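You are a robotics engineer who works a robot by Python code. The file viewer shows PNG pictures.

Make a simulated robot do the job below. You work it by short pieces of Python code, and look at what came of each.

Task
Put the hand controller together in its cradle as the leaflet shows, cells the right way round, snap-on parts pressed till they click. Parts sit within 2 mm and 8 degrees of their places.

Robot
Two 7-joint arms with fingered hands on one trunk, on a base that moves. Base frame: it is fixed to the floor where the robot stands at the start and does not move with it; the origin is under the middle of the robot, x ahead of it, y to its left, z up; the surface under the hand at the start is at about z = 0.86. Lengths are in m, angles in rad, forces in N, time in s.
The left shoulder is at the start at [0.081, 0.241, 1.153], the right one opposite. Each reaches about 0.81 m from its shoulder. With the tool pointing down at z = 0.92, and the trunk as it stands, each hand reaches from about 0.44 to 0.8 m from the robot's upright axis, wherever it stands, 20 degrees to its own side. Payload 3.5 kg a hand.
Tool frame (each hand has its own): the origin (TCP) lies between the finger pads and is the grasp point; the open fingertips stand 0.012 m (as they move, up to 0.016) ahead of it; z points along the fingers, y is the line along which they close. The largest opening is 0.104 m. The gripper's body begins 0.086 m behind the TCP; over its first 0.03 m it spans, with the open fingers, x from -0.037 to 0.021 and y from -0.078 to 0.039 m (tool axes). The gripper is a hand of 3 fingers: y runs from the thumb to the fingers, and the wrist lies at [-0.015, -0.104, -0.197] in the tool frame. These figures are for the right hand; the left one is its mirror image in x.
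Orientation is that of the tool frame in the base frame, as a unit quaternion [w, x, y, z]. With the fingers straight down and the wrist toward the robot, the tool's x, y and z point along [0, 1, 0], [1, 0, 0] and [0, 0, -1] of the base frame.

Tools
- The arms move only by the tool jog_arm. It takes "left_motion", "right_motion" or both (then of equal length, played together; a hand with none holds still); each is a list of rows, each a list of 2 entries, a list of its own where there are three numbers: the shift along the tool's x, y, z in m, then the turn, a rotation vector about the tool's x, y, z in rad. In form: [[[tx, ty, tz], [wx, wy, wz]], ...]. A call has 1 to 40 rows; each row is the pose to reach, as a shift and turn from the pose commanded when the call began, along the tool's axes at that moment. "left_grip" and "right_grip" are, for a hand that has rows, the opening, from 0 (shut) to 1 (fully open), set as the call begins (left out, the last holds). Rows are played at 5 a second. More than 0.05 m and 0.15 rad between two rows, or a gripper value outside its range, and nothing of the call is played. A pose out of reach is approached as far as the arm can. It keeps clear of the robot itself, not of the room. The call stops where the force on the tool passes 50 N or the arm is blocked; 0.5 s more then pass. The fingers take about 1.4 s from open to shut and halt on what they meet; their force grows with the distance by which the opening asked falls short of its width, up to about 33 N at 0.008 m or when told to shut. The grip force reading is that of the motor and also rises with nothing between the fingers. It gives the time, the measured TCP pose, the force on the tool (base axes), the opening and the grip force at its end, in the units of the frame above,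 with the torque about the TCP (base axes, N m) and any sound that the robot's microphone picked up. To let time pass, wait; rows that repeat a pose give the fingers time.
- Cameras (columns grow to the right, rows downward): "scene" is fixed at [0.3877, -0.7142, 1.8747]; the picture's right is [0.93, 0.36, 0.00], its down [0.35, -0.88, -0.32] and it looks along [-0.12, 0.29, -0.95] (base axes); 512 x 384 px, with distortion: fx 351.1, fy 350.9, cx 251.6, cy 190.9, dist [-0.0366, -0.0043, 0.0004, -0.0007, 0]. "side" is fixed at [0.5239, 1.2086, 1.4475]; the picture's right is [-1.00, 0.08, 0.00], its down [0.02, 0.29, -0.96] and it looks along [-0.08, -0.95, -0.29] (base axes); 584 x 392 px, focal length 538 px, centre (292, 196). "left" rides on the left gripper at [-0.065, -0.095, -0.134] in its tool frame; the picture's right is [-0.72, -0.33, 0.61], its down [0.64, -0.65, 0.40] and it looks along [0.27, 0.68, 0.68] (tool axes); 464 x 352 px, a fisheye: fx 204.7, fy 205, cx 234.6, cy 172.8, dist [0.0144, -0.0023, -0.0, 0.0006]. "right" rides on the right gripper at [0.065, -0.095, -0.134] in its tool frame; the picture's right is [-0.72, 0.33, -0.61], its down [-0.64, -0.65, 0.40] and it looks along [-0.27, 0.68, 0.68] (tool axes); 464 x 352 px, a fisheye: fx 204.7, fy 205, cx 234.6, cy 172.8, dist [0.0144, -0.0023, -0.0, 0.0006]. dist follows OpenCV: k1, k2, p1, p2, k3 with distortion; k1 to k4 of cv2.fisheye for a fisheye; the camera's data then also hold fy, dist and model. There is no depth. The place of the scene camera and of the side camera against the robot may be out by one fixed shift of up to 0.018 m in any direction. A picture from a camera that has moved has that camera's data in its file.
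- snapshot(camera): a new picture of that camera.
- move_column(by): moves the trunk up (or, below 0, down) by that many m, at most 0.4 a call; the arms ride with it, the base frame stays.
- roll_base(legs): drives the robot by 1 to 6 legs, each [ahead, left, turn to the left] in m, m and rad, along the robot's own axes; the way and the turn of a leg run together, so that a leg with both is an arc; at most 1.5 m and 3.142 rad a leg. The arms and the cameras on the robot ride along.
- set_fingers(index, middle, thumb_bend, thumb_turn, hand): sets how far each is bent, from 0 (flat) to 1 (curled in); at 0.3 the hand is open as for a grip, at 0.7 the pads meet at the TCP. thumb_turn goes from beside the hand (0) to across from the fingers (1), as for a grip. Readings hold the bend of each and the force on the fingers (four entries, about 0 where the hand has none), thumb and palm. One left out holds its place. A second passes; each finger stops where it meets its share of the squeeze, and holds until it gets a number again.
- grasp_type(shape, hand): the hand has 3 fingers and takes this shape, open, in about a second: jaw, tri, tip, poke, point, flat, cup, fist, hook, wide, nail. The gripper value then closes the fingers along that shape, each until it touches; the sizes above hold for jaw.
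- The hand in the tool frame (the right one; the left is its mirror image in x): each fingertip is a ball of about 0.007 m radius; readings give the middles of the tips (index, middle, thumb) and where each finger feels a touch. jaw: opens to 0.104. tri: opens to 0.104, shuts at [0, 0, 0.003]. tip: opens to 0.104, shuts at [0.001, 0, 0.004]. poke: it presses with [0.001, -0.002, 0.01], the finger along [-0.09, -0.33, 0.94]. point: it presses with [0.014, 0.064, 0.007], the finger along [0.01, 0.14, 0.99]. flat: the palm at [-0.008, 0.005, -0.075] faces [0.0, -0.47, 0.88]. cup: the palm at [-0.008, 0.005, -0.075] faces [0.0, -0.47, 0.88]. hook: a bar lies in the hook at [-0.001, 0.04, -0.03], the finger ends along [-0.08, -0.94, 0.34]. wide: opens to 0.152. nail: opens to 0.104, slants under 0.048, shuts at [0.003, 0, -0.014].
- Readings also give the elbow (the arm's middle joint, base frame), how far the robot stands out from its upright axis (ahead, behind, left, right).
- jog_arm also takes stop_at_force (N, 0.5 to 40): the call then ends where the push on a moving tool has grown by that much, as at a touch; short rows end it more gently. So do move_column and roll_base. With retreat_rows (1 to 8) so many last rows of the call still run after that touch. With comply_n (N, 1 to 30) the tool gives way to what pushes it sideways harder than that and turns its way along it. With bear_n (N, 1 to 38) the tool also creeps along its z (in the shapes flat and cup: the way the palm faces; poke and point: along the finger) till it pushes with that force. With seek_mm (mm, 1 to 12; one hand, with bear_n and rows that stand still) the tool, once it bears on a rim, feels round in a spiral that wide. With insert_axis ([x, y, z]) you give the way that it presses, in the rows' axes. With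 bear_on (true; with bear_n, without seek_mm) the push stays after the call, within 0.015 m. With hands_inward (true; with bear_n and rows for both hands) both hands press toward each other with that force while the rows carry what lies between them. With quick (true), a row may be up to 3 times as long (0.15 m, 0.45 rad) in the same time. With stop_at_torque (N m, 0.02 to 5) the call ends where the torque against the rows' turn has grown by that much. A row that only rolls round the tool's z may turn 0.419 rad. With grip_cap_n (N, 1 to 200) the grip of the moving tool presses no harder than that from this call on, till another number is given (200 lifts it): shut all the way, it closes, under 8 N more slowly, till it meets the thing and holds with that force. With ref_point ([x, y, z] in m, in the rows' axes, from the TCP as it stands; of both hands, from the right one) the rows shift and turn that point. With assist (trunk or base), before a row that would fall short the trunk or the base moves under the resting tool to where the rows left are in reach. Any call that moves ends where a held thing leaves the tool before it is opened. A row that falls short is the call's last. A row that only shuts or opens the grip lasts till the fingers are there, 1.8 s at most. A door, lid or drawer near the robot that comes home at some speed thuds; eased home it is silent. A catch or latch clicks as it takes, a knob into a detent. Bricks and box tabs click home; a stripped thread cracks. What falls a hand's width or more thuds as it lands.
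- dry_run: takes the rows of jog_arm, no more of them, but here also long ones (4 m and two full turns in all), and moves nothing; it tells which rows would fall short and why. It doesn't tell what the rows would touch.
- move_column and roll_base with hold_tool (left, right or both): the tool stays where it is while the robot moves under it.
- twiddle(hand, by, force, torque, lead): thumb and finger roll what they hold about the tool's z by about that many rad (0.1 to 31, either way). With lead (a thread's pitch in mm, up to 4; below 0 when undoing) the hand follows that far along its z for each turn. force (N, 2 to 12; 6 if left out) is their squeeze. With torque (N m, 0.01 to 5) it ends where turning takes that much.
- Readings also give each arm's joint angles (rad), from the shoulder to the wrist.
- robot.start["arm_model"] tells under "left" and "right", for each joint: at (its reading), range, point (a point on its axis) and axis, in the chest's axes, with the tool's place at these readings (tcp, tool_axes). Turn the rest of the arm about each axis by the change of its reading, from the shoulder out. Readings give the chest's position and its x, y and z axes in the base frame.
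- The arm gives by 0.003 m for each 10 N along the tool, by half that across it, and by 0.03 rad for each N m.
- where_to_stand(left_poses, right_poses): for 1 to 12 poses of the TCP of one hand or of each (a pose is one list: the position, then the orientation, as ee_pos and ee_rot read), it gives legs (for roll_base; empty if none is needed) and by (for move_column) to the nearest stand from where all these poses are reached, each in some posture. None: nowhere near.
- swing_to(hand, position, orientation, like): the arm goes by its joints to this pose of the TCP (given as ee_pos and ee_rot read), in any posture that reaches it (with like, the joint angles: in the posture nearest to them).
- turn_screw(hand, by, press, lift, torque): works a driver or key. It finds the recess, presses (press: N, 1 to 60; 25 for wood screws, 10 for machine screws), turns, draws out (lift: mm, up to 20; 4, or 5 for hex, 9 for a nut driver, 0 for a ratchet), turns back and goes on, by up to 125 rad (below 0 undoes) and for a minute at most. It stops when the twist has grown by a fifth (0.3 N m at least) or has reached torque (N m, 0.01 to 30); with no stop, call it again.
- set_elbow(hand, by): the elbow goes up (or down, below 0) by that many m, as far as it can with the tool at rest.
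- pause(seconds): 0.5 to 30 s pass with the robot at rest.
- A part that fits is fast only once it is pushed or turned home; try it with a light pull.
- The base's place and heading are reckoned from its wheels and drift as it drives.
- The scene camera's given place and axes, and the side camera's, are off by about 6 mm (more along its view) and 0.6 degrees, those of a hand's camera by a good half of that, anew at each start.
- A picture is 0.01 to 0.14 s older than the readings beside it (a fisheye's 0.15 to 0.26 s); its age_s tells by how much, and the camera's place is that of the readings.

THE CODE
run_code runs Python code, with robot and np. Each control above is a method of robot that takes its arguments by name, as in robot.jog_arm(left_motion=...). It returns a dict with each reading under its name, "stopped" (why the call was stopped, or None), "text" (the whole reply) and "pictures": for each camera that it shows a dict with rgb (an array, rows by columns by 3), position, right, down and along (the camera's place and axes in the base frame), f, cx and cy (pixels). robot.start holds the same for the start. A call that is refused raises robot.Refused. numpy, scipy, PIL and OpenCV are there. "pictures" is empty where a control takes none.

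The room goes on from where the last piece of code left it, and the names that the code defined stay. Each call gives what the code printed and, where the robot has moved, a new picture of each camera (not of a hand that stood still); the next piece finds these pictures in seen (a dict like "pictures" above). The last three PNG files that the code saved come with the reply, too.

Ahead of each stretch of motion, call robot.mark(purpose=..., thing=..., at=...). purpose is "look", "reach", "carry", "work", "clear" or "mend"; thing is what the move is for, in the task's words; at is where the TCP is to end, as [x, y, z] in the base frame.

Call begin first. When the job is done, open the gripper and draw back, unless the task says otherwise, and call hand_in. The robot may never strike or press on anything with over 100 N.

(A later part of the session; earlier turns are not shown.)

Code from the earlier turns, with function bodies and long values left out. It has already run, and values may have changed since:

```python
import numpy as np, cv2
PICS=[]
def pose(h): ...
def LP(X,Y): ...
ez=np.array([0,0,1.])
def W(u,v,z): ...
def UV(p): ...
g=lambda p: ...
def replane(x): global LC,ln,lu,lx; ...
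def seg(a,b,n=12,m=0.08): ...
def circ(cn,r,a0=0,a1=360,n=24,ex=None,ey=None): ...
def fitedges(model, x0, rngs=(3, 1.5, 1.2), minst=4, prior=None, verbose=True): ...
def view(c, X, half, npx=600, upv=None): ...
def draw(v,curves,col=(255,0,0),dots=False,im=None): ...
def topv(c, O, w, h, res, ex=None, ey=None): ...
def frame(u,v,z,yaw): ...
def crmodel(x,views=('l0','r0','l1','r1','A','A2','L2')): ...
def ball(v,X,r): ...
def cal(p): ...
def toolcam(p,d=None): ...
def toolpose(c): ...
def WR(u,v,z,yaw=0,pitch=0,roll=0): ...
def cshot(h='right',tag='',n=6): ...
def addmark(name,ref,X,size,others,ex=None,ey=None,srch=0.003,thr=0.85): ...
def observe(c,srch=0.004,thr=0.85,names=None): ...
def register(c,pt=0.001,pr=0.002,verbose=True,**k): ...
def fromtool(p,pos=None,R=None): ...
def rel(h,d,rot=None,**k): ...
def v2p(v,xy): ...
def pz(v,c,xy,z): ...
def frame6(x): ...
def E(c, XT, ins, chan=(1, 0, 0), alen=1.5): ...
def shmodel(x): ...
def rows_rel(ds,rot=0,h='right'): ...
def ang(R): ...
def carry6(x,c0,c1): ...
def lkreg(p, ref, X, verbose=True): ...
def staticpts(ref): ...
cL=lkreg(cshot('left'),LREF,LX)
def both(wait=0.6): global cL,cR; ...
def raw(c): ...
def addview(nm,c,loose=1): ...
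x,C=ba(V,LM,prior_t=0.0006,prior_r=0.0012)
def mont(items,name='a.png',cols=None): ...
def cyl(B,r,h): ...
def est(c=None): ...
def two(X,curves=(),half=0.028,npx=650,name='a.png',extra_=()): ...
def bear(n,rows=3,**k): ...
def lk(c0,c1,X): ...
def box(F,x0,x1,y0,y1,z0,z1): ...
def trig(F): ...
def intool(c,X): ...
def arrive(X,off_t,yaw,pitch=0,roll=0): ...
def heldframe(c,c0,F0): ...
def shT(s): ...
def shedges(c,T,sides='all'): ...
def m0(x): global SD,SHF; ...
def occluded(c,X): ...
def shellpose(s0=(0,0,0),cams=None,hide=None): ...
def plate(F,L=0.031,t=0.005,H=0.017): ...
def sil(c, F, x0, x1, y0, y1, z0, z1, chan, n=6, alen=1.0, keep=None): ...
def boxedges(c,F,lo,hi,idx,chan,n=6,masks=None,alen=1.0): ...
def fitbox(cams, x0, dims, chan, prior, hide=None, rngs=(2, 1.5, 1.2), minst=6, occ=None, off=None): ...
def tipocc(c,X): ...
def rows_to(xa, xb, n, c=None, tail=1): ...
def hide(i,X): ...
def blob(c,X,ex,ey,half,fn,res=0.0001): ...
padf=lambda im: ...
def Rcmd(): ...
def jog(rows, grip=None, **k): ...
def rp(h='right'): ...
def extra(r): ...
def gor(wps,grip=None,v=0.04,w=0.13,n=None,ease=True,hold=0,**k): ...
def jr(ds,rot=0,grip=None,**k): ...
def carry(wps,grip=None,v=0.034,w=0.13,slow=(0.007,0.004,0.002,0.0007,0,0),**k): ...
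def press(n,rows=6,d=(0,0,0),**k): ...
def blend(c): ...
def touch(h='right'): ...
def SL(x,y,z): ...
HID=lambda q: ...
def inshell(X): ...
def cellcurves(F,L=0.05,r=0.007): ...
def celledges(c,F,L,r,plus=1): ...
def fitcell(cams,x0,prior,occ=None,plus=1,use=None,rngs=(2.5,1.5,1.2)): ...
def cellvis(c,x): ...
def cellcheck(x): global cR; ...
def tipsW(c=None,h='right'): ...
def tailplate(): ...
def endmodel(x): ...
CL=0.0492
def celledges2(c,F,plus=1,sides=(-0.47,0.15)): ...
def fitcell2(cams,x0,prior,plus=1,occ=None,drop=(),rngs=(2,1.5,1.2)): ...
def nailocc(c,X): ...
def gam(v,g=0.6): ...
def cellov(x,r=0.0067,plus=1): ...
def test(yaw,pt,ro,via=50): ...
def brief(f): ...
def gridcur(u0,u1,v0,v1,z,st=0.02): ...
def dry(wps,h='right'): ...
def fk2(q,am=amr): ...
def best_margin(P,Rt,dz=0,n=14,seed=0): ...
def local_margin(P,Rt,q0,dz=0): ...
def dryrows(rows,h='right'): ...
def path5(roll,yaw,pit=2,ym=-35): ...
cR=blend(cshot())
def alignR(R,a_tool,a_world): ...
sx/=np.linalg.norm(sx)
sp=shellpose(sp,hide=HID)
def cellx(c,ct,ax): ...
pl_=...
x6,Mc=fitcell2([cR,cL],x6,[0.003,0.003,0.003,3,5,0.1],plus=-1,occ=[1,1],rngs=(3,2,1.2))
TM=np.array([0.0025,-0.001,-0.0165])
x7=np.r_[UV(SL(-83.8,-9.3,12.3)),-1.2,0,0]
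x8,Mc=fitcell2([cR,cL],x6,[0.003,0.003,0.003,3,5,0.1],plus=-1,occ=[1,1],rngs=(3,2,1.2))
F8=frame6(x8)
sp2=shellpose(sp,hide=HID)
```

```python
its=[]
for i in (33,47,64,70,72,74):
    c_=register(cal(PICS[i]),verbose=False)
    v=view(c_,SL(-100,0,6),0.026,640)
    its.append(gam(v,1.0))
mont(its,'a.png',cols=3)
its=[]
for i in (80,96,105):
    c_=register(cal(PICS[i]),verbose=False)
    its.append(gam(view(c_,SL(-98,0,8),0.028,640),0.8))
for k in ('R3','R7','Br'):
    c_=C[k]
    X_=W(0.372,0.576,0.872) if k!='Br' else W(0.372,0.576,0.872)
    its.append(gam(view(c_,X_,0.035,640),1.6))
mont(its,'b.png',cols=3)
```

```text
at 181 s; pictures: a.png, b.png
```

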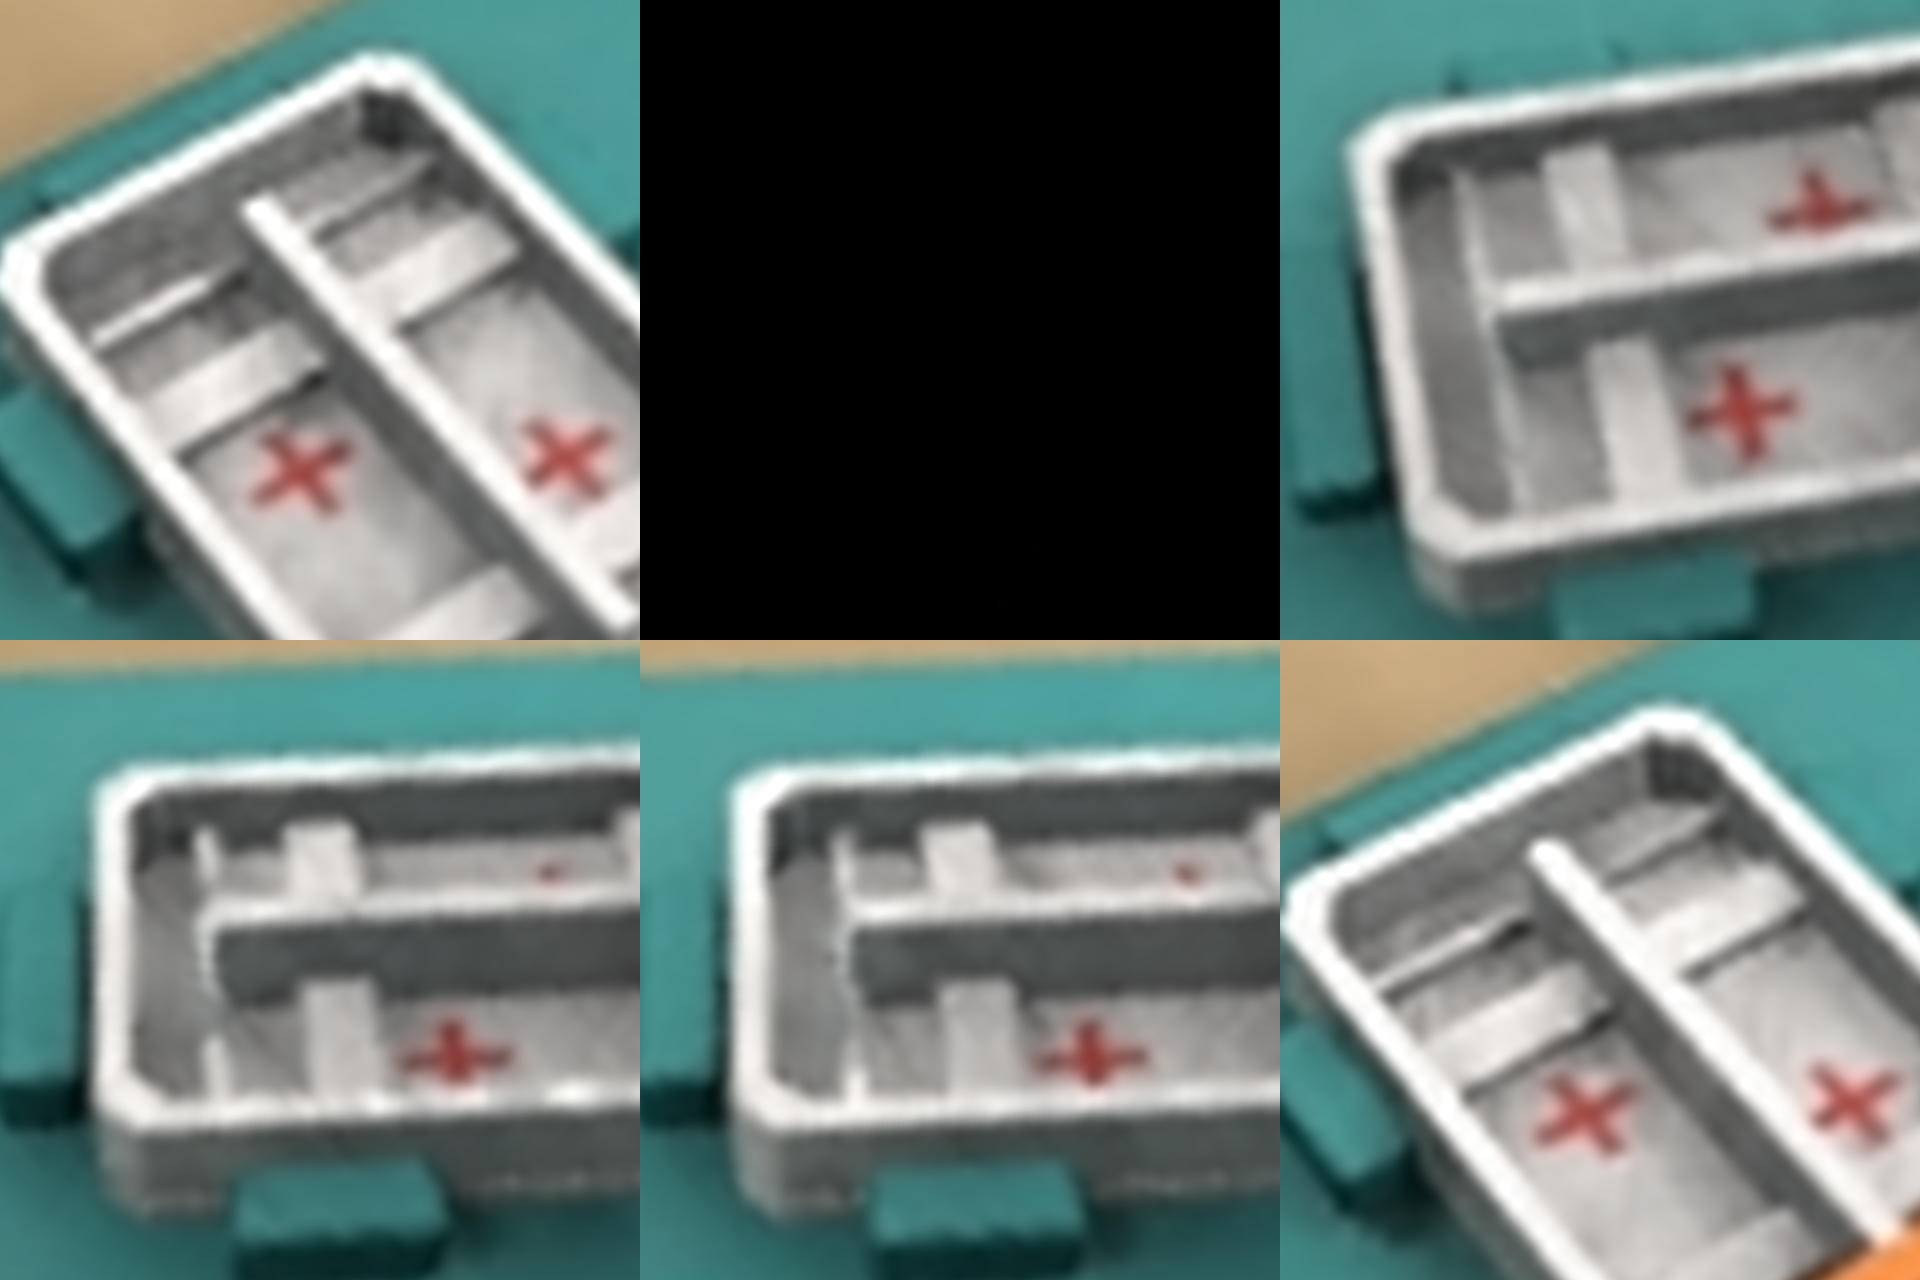

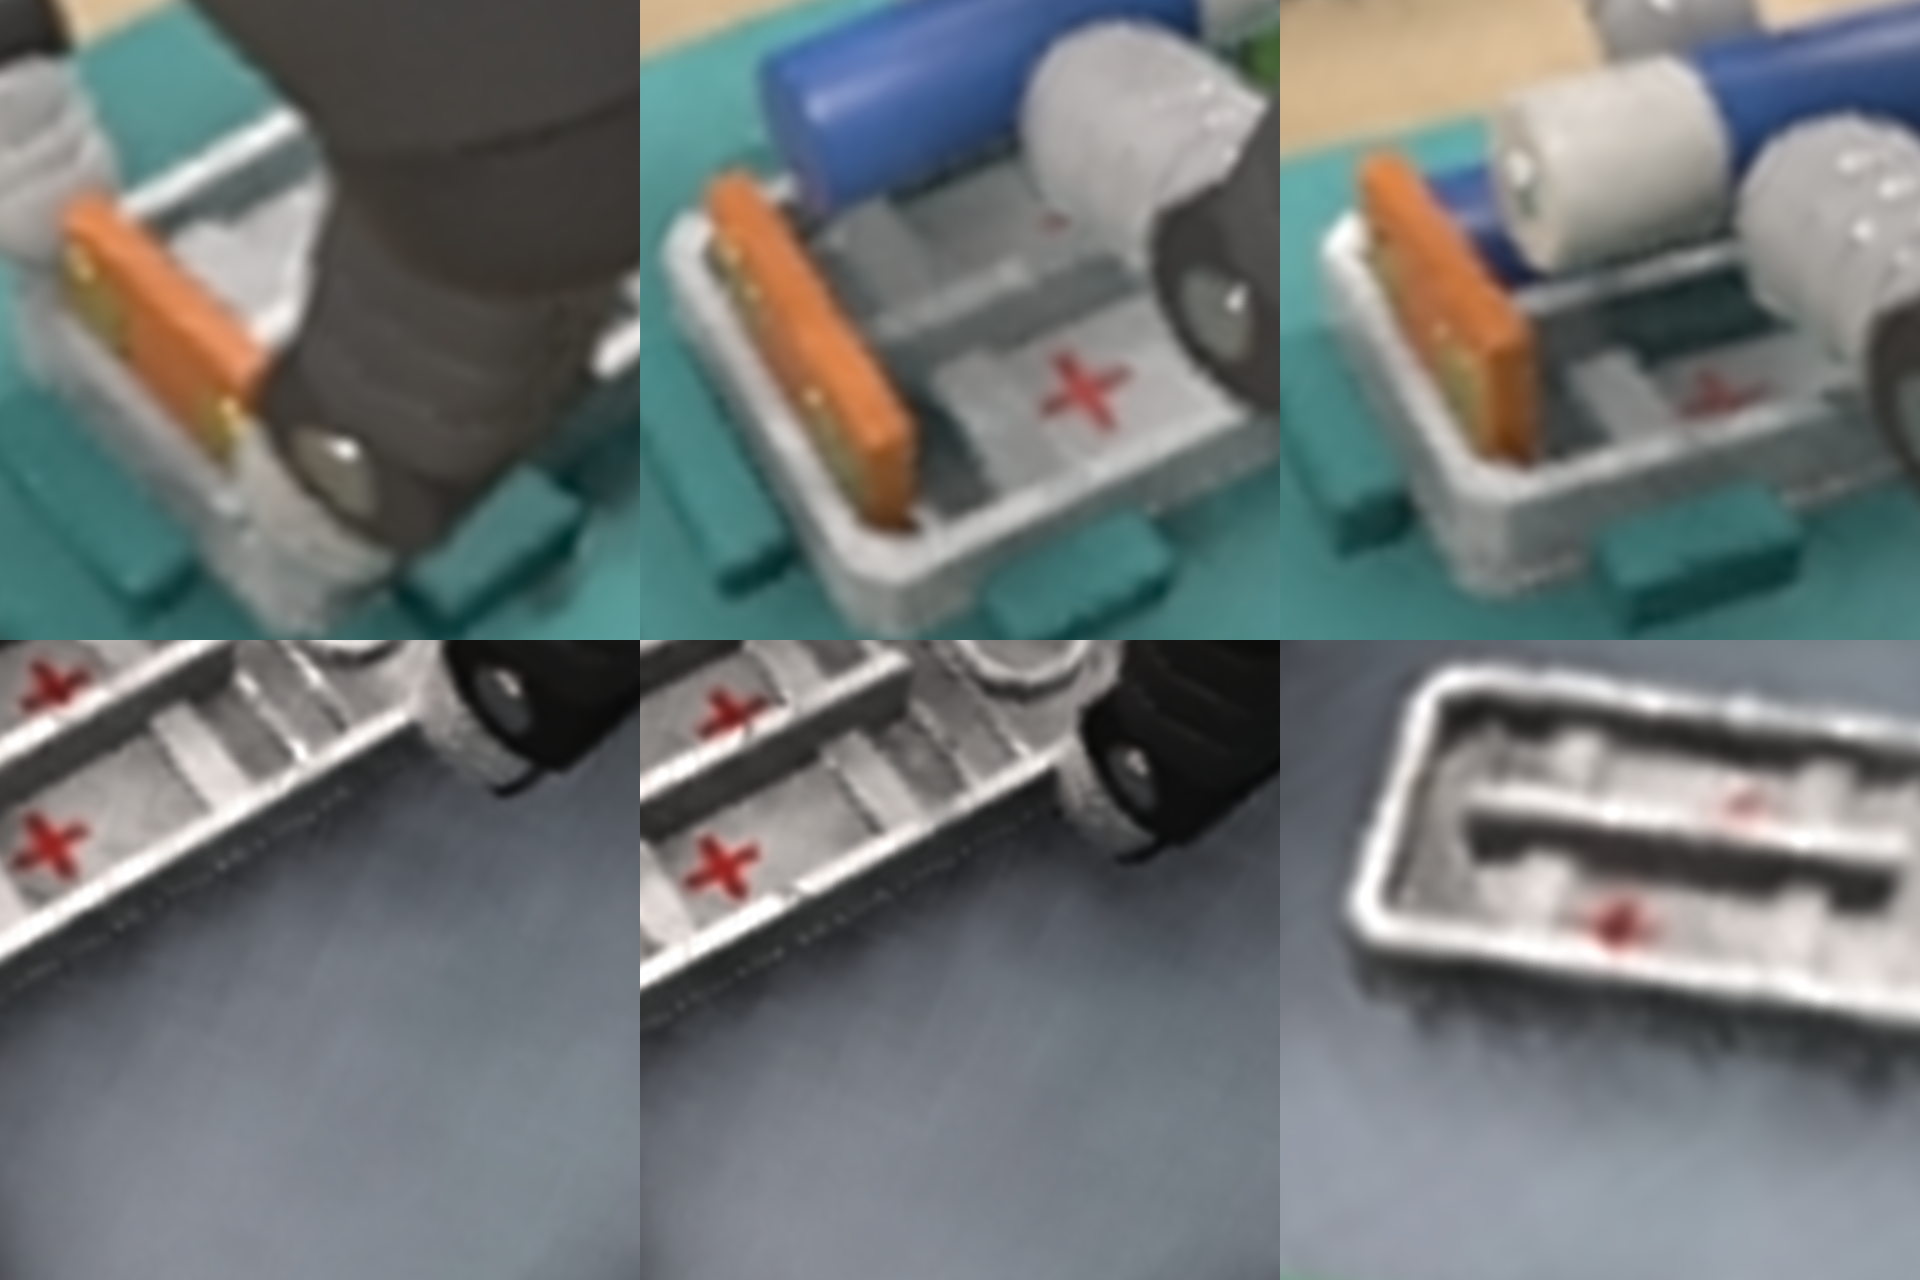

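```python
est()
p0,R0=pose('right')
TH=np.array([0.002,-0.0098,-0.0165])
pb,Rb=arrive(SL(-118.5,-9.3,33.0),TH,-1.3,8,0)
robot.mark(purpose='mend',thing='second cell',at=[float(a) for a in pb])
r=gor([(p0+ez*0.0055,R0),(pb+ez*0.0015+sx*0.008,Rb),(pb,Rb)],v=0.006,w=0.06,hold=2)
both(0)
print([inshell(t).round(1) for t in tipsW(cR)])
x8,Mc=fitcell2([cR,cL],x6,[0.003,0.003,0.003,3,5,0.1],plus=-1,occ=[1,1],rngs=(3,2,1.2))
F8=frame6(x8)
print(inshell(W(*x8[:3])),x8[3:5],'plus end',inshell(F8(-CL/2,0,0)),'minus end',inshell(F8(CL/2,0,0)))
vs=two(SL(-106,-2,20),cellov(x8,plus=-1)+pl_,half=0.03,npx=900,name='b.png')
```

```text
t 182.5 uvz [-0.0213  0.4755  0.8921] ang [-1.1  0.4  7.6] F [ 0.7  0.1 -1. ] open 0.0051 ff 0.0 0.0 0.0 
reg n 42 rms px 0.13 d [-0.5 -0.1 -0.  -1.  -0.2 -0.6] tcp [-0.0212  0.4764  0.8908]
   reg ang [-1.06  0.39  7.76] cam [-0.0209  0.4766  0.8912]
[array([-120.5,   12.2,   33.6]), array([-108.8,   -6.5,   65.4]), array([-118.9,   -7.6,   32.5])]
fit [ 0.0108  0.4625  0.8886 -0.4587  6.2929  0.0001] n 6 rms px 0.00
[-84.4231  -9.1039  14.9234] [-0.4587  6.2929] plus end [-108.8723   -9.4543   17.6198] minus end [-59.9738  -8.7535  12.2271]
at 183 s; pictures: scene, right, side, b.png
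```

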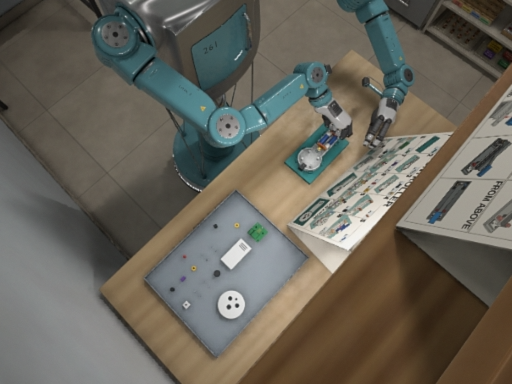

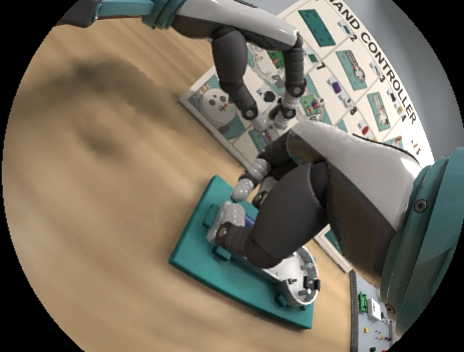

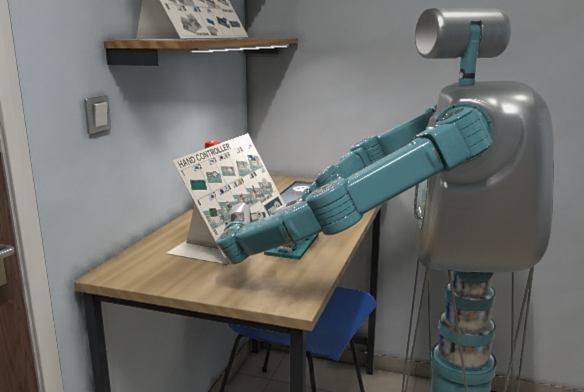

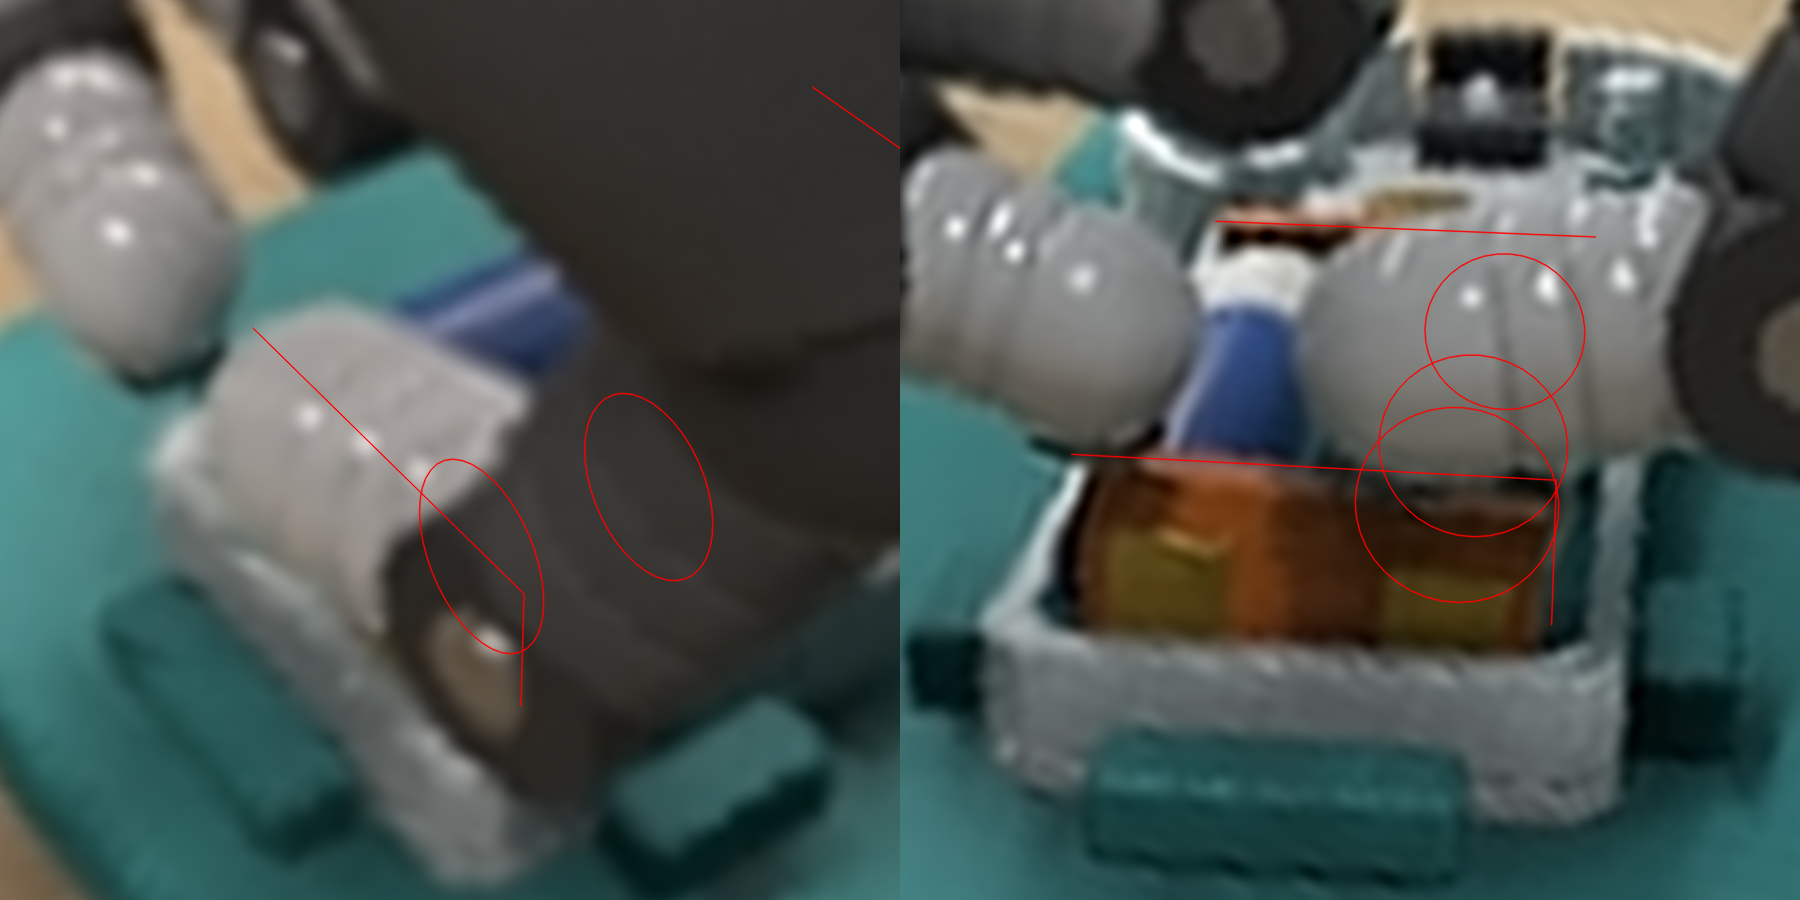

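```python
est()
robot.mark(purpose='mend',thing='second cell',at=[float(a) for a in pose('right')[0]+W(0.008,-0.001,-0.004)])
r=jr([(0,-0.0005,-0.002),(0.0008,-0.001,-0.0037),(0.0025,-0.001,-0.0039),(0.004,-0.001,-0.0039),(0.0052,-0.001,-0.0039),(0.0064,-0.001,-0.0039),(0.0076,-0.001,-0.0039),(0.0086,-0.001,-0.0039),(0.0086,-0.001,-0.0039)],stop_at_force=2.5)
touch()
both(0.2)
print([inshell(t).round(1) for t in tipsW(cR)])
vs=two(SL(-103,-2,18),cellov(x7,plus=-1)+pl_,half=0.03,npx=900,name='b.png')
```

```text
t 184.6 uvz [-0.0173  0.4732  0.8873] ang [-1.1  0.4  7.6] F [-1.6 -0.1  1.5] open 0.0045 ff 0.0 0.0 1.8 STOP
   | stopped in row 8 (right hand): the force on the tool changed by as much as was asked; the commanded pose now lies on the row's line, as far along as t
   touch [None, None, [-0.0022, -0.0112, -0.0094]] tips [0.0036, 0.0103, -0.0132] [0.0026, -0.0099, -0.0148] 
reg n 41 rms px 0.07 d [-0.3  0.1  1.3 -1.  -0.3  0. ] tcp [-0.016   0.4742  0.8866]
   reg ang [-1.12  0.42  7.69] cam [-0.0163  0.4735  0.8877]
[array([-115.2,   10.1,   29.4]), array([-103.6,   -8.5,   61.2]), array([-114.2,  -10.1,   28.3])]
at 185 s; pictures: scene, right, side, b.png
```

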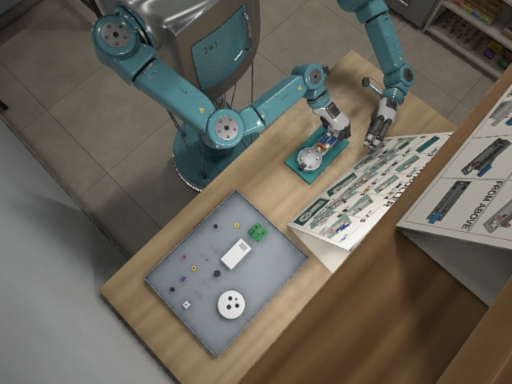

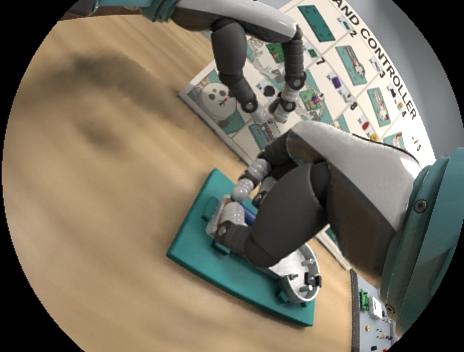

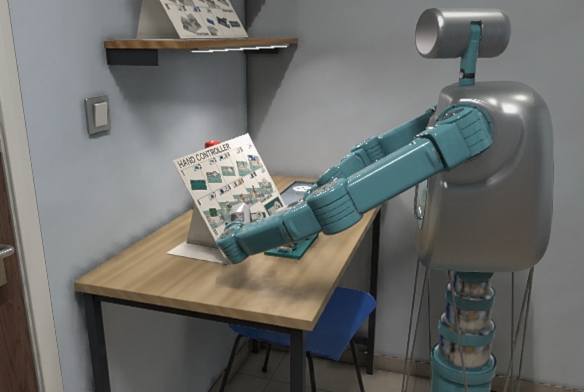

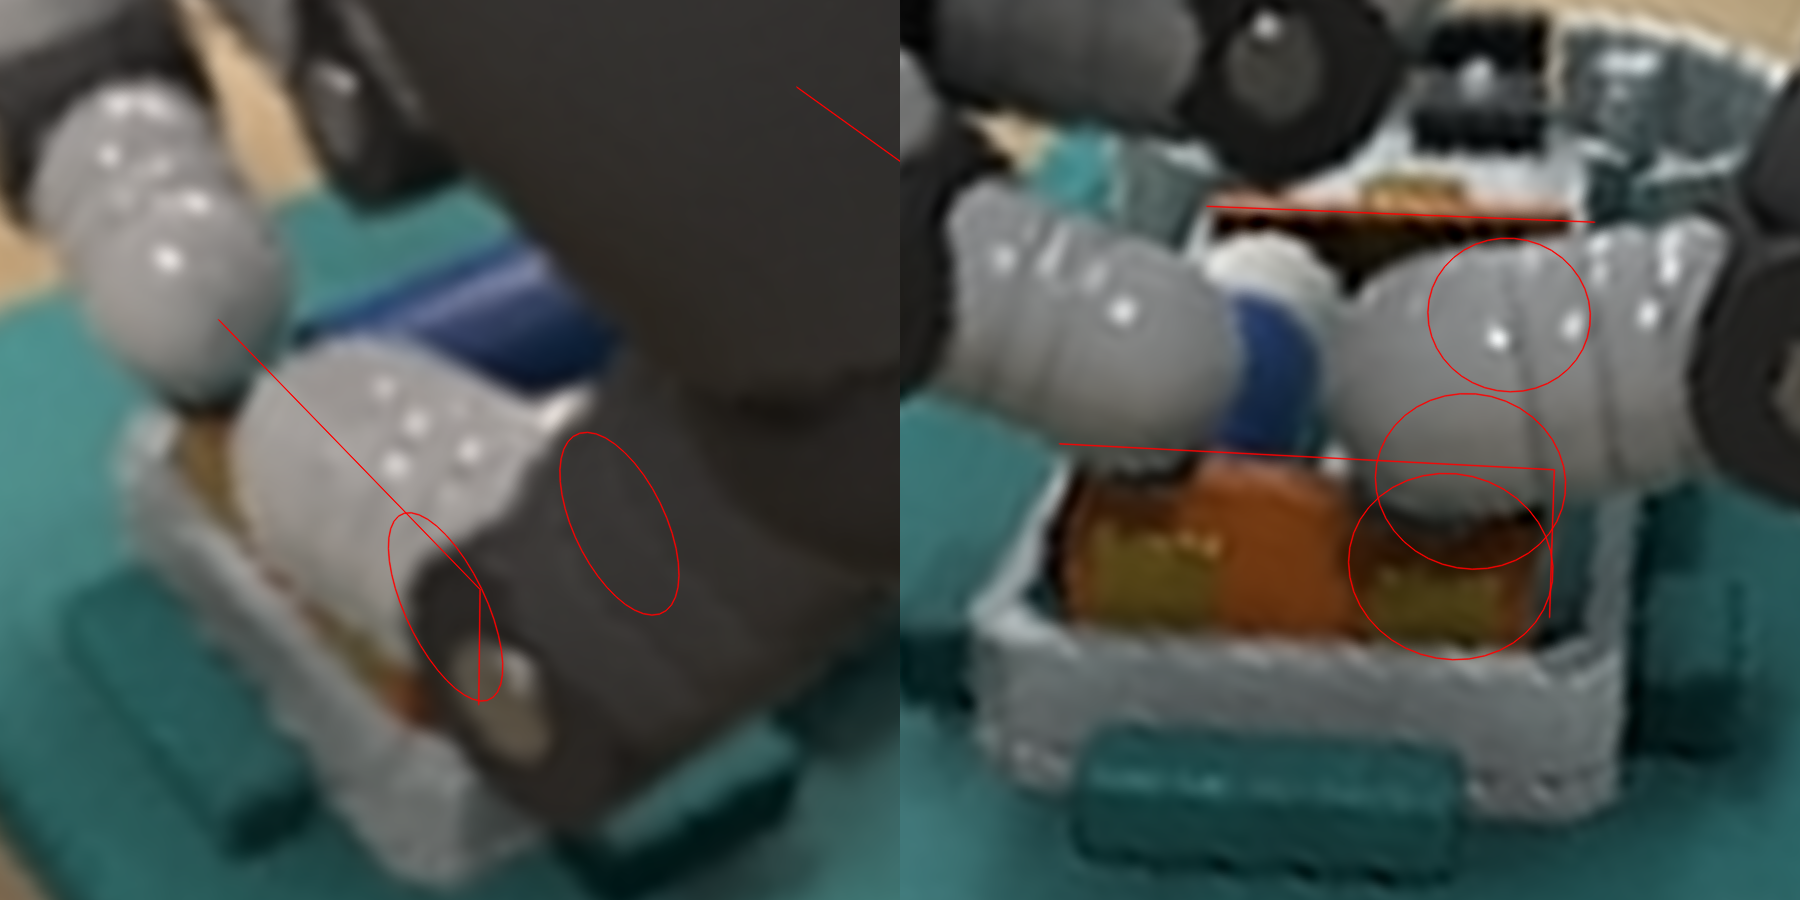

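```python
r=jr([(0.0005,0,0.0003),(0.001,0,0.0005),(0.0015,0,0.0006),(0.002,0,0.0006),(0.0025,0,0.0006),(0.0025,0,0.0006),(0.0025,0,0.0006)],stop_at_force=3)
touch()
both(0.2)
print([inshell(t).round(1) for t in tipsW(cR)])
vs=two(SL(-103,-2,18),cellov(x7,plus=-1)+pl_,half=0.03,npx=900,name='b.png')
```

```text
t 186.3 uvz [-0.015   0.4736  0.8899] ang [-1.   0.3  8. ] F [-4.3  0.2  2.8] open 0.0051 ff 0.0 0.1 4.8 
   touch [None, None, [-0.0039, -0.0114, -0.0113]] tips [0.0036, 0.0103, -0.0132] [0.0026, -0.0099, -0.0148] 
reg n 42 rms px 0.10 d [ 0.3 -1.2  2.1 -1.   0.  -1. ] tcp [-0.0151  0.4749  0.8885]
   reg ang [-1.08  0.35  7.75] cam [-0.0153  0.4726  0.8891]
[array([-114.3,   10.8,   31.3]), array([-102.6,   -7.8,   63.1]), array([-113.2,   -9.4,   30.2])]
at 186 s; pictures: scene, side, b.png
```

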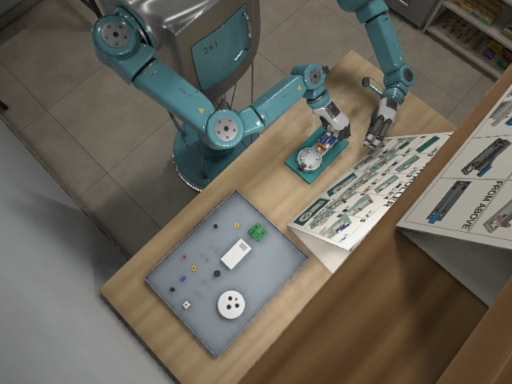

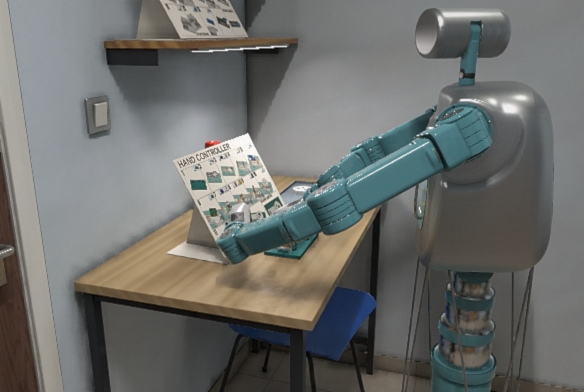

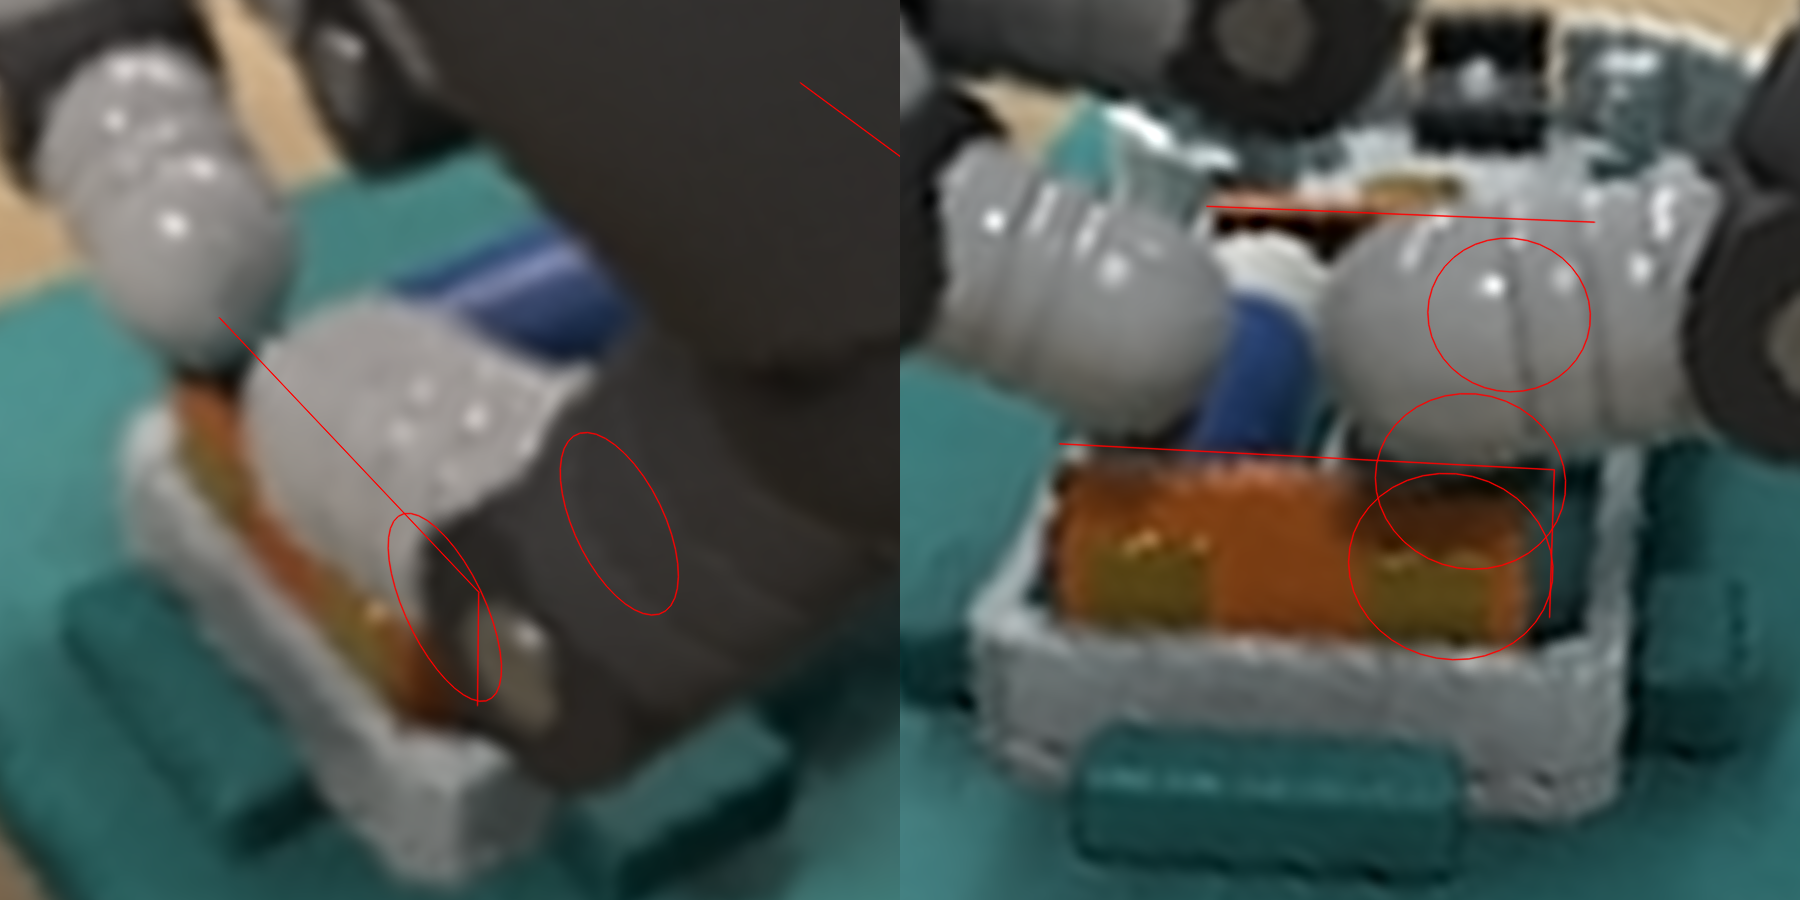

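```python
r=jr([(-0.0003,0,-0.0006),(-0.0006,0,-0.0012),(-0.0009,0,-0.0018),(-0.0011,0,-0.0024),(-0.0011,0,-0.0028),(-0.0011,0,-0.0028)],stop_at_force=3)
touch()
both(0.2)
print([inshell(t).round(1) for t in tipsW(cR)])
vs=two(SL(-90,-2,18),cellov(x7,plus=-1)+pl_,half=0.035,npx=900,name='b.png')
```

```text
t 187.7 uvz [-0.0172  0.4724  0.8873] ang [-1.   0.4  7.8] F [-4.2  0.1  2.6] open 0.0046 ff 0.1 0.0 5.2 
   touch [None, None, [-0.0039, -0.0112, -0.0113]] tips [0.0036, 0.0103, -0.0132] [0.0023, -0.0103, -0.0149] 
reg n 41 rms px 0.07 d [-0.4  0.1  1.3 -1.1  0.  -0.2] tcp [-0.0161  0.474   0.8867]
   reg ang [-1.08  0.35  7.69] cam [-0.0164  0.4733  0.8879]
[array([-115.3,    9.9,   29.5]), array([-103.6,   -8.7,   61.3]), array([-113.9,  -10.7,   28.4])]
at 188 s; pictures: scene, side, b.png
```

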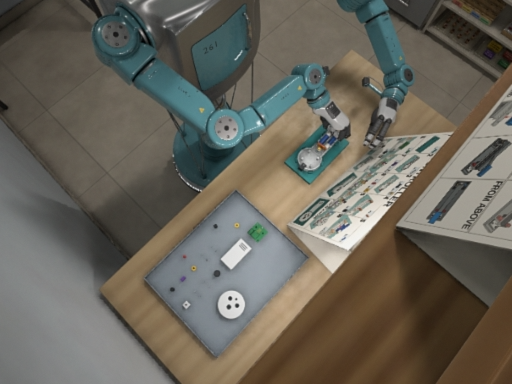

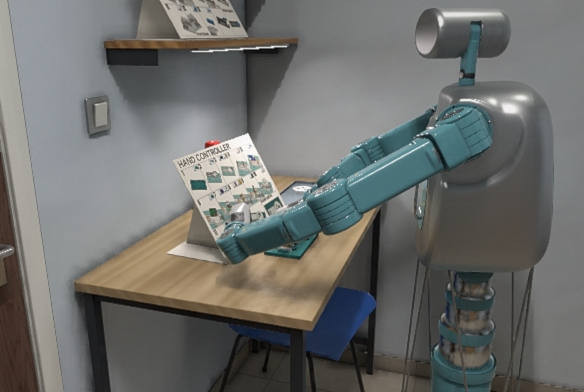

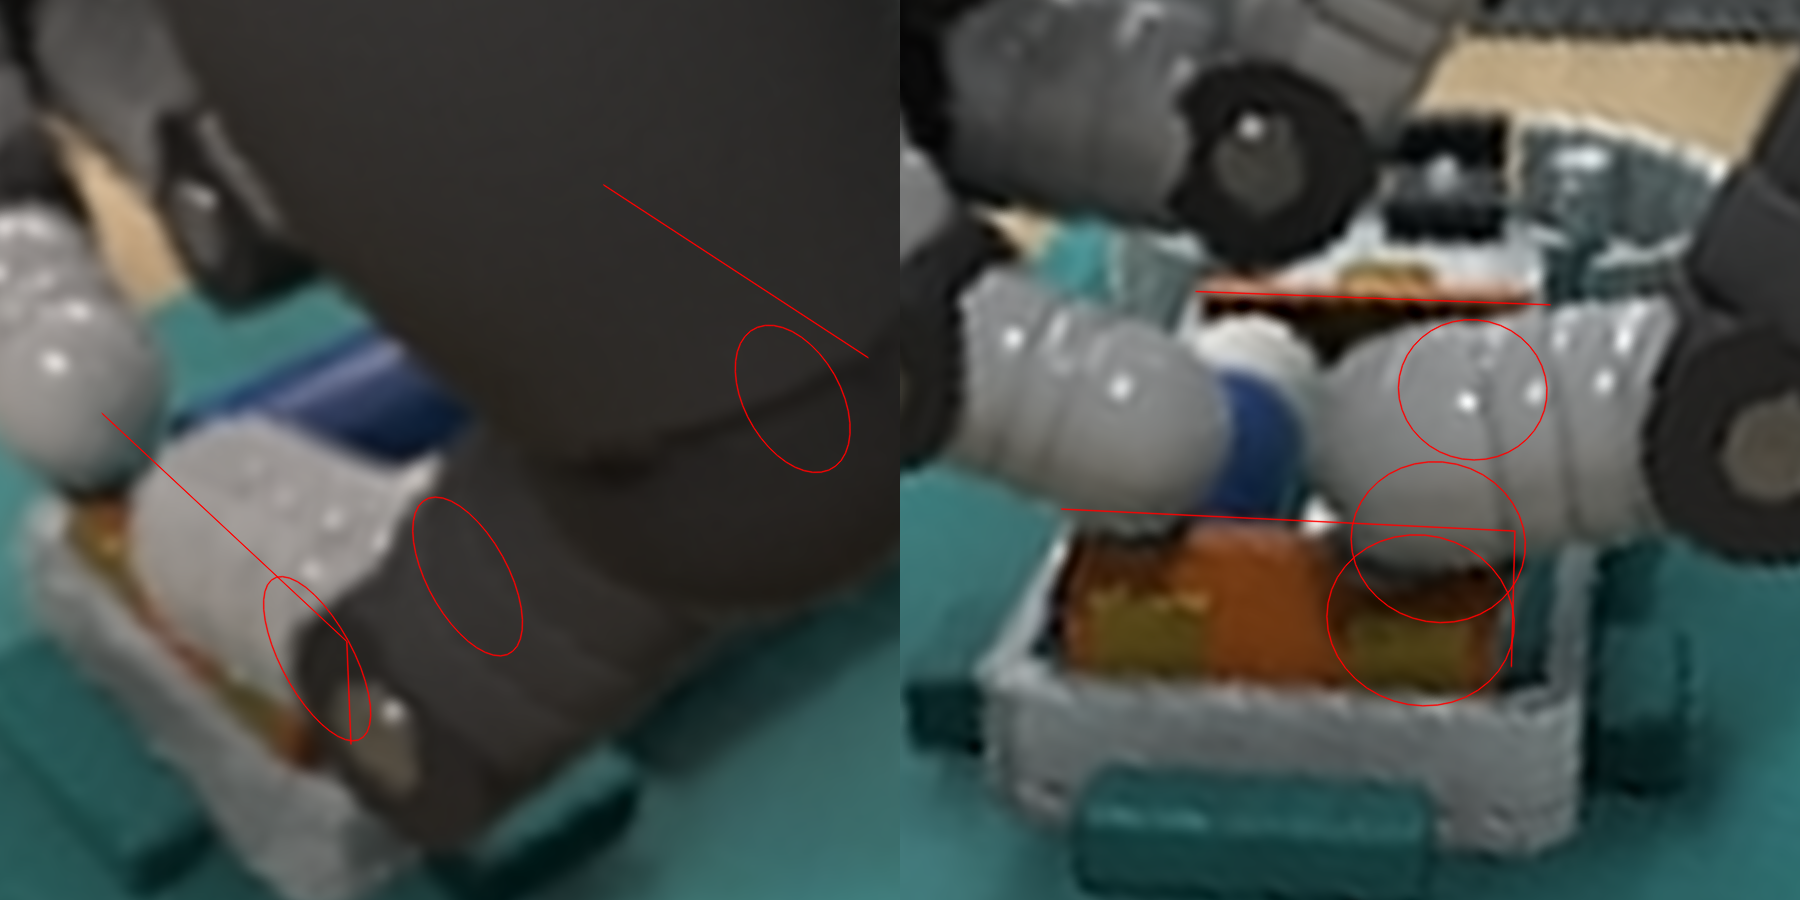

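```python
robot.mark(purpose='mend',thing='left contact plate',at=[float(a) for a in pose('right')[0]+W(-0.003,0,-0.001)])
r=jr([(-0.0004,0,-0.0006),(-0.001,0,-0.001),(-0.0018,0,-0.001),(-0.0026,0,-0.001),(-0.0033,0,-0.001),(-0.004,0,-0.001),(-0.004,0,-0.001),(-0.004,0,-0.001)])
touch()
both(0.2)
print([inshell(t).round(1) for t in tipsW(cR)])
vs=two(SL(-100,-2,18),cellov(x7,plus=-1)+pl_,half=0.03,npx=900,name='b.png')
```

```text
t 189.7 uvz [-0.0185  0.4737  0.8849] ang [-1.   0.4  7.8] F [0.2 0.7 4.6] open 0.0051 ff 0.0 0.0 5.2 
   | heard: snap
   touch [None, None, [0.0002, -0.0107, -0.0091]] tips [0.0036, 0.0103, -0.0132] [0.0012, -0.0105, -0.0162] 
reg n 40 rms px 0.07 d [ 0.9 -0.4  1.1 -0.4  0.   0.3] tcp [-0.0182  0.4745  0.8848]
   reg ang [-1.16  0.43  7.73] cam [-0.0189  0.4733  0.8847]
[array([-117.3,   10.4,   27.6]), array([-105.8,   -8.3,   59.4]), array([-114.9,  -10.7,   27.8])]
at 190 s; pictures: scene, side, b.png
```

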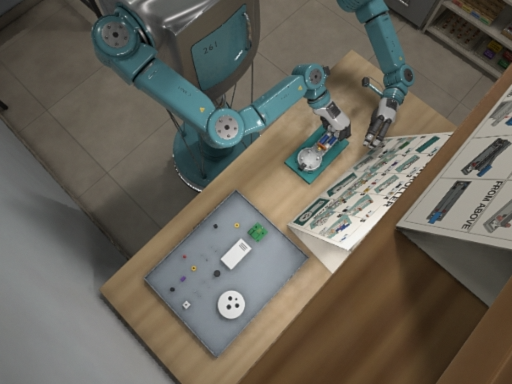

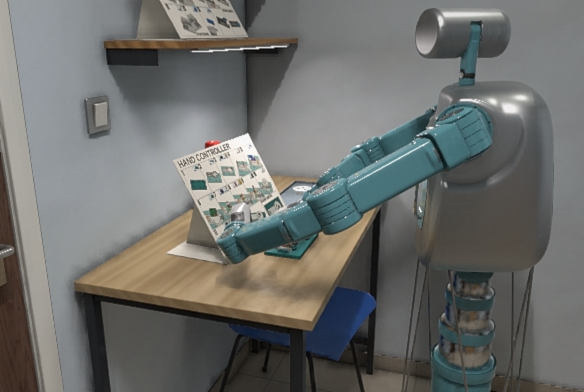

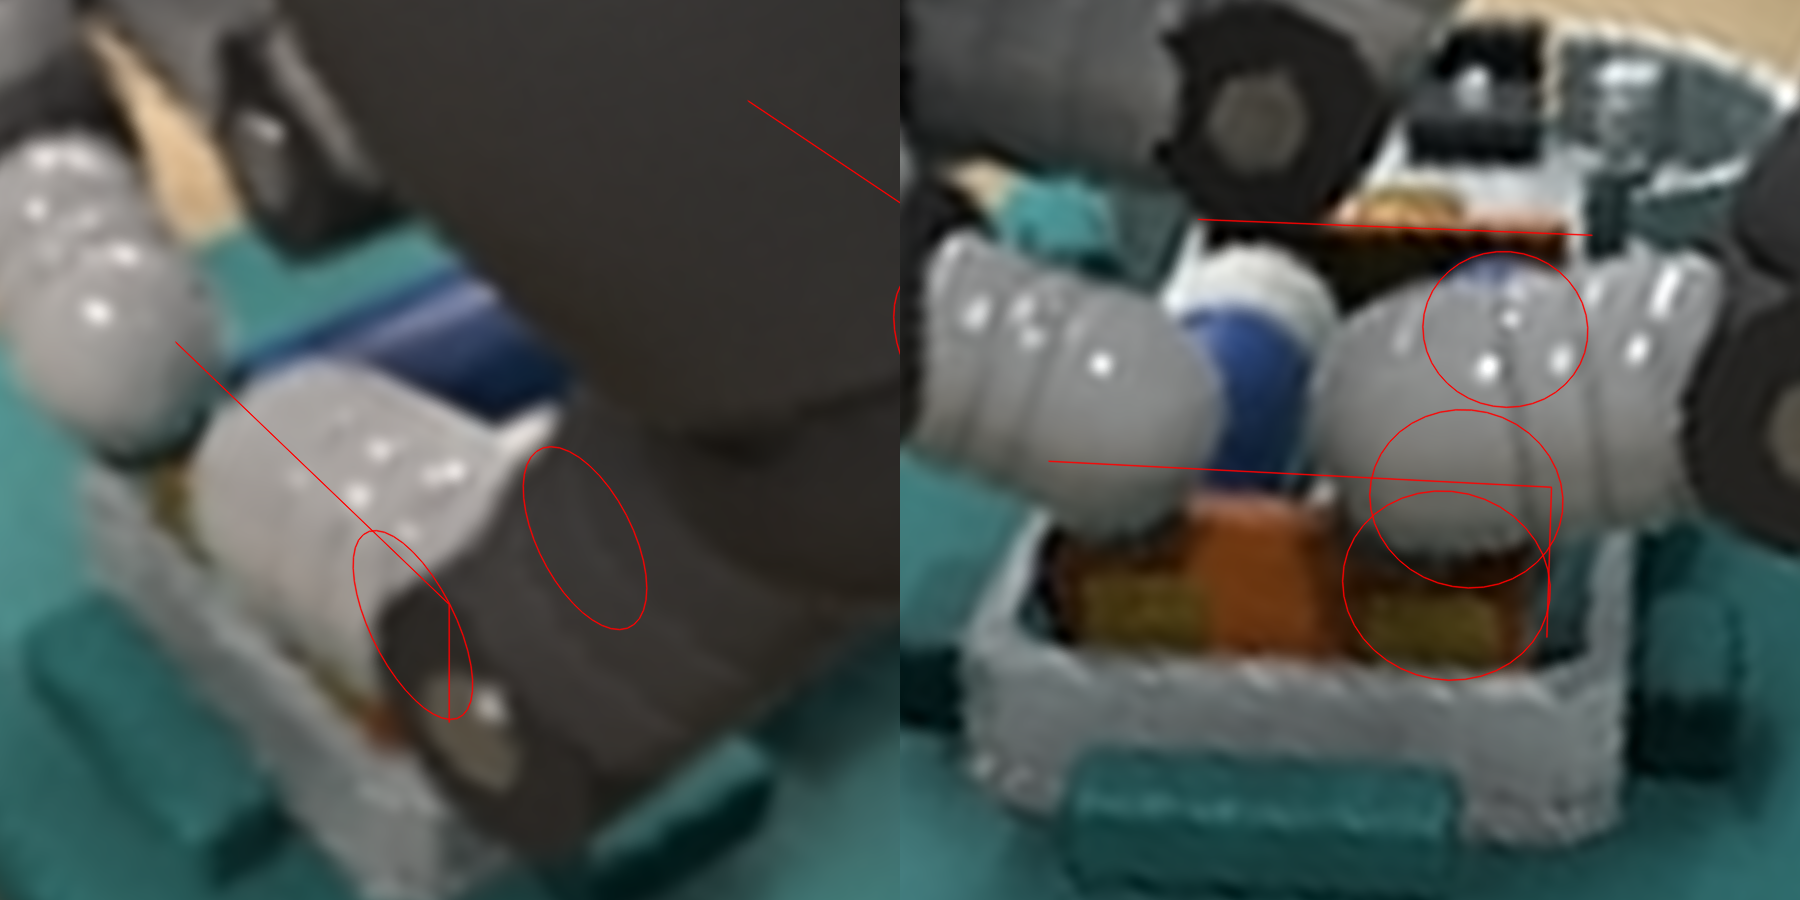

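```python
est()
p0,R0=pose('right')
pa,Ra=arrive(SL(-92,0,35.0),TM,-1.2,2,0)
robot.mark(purpose='reach',thing='cells',at=[float(a) for a in pa])
r=gor([(p0+ez*0.008,R0),(pa+ez*0.002-sx*0.008,Ra),(pa+ez*0.002,Ra)],v=0.007,w=0.06,hold=2)
both(0)
print([inshell(t).round(1) for t in tipsW(cR)])
vs=two(SL(-96,-2,18),cellov(x7,plus=-1)+pl_,half=0.033,npx=900,name='b.png')
```

```text
t 191.6 uvz [0.006  0.4735 0.8931] ang [-1.2  0.1  2.4] F [-1.  -0.6  0.4] open 0.0051 ff 0.1 0.0 0.0 
   | heard: pop
reg n 52 rms px 0.07 d [ 0.1  0.8  0.5 -1.9 -1.2 -0.3] tcp [0.0055 0.4736 0.8924]
   reg ang [-1.14 -0.04  2.45] cam [0.0047 0.4741 0.8932]
[array([-93.6,  11.5,  34.3]), array([-81.8,  -4.1,  67.7]), array([-93.1,  -8.1,  34.1])]
at 192 s; pictures: scene, right, side, b.png
```

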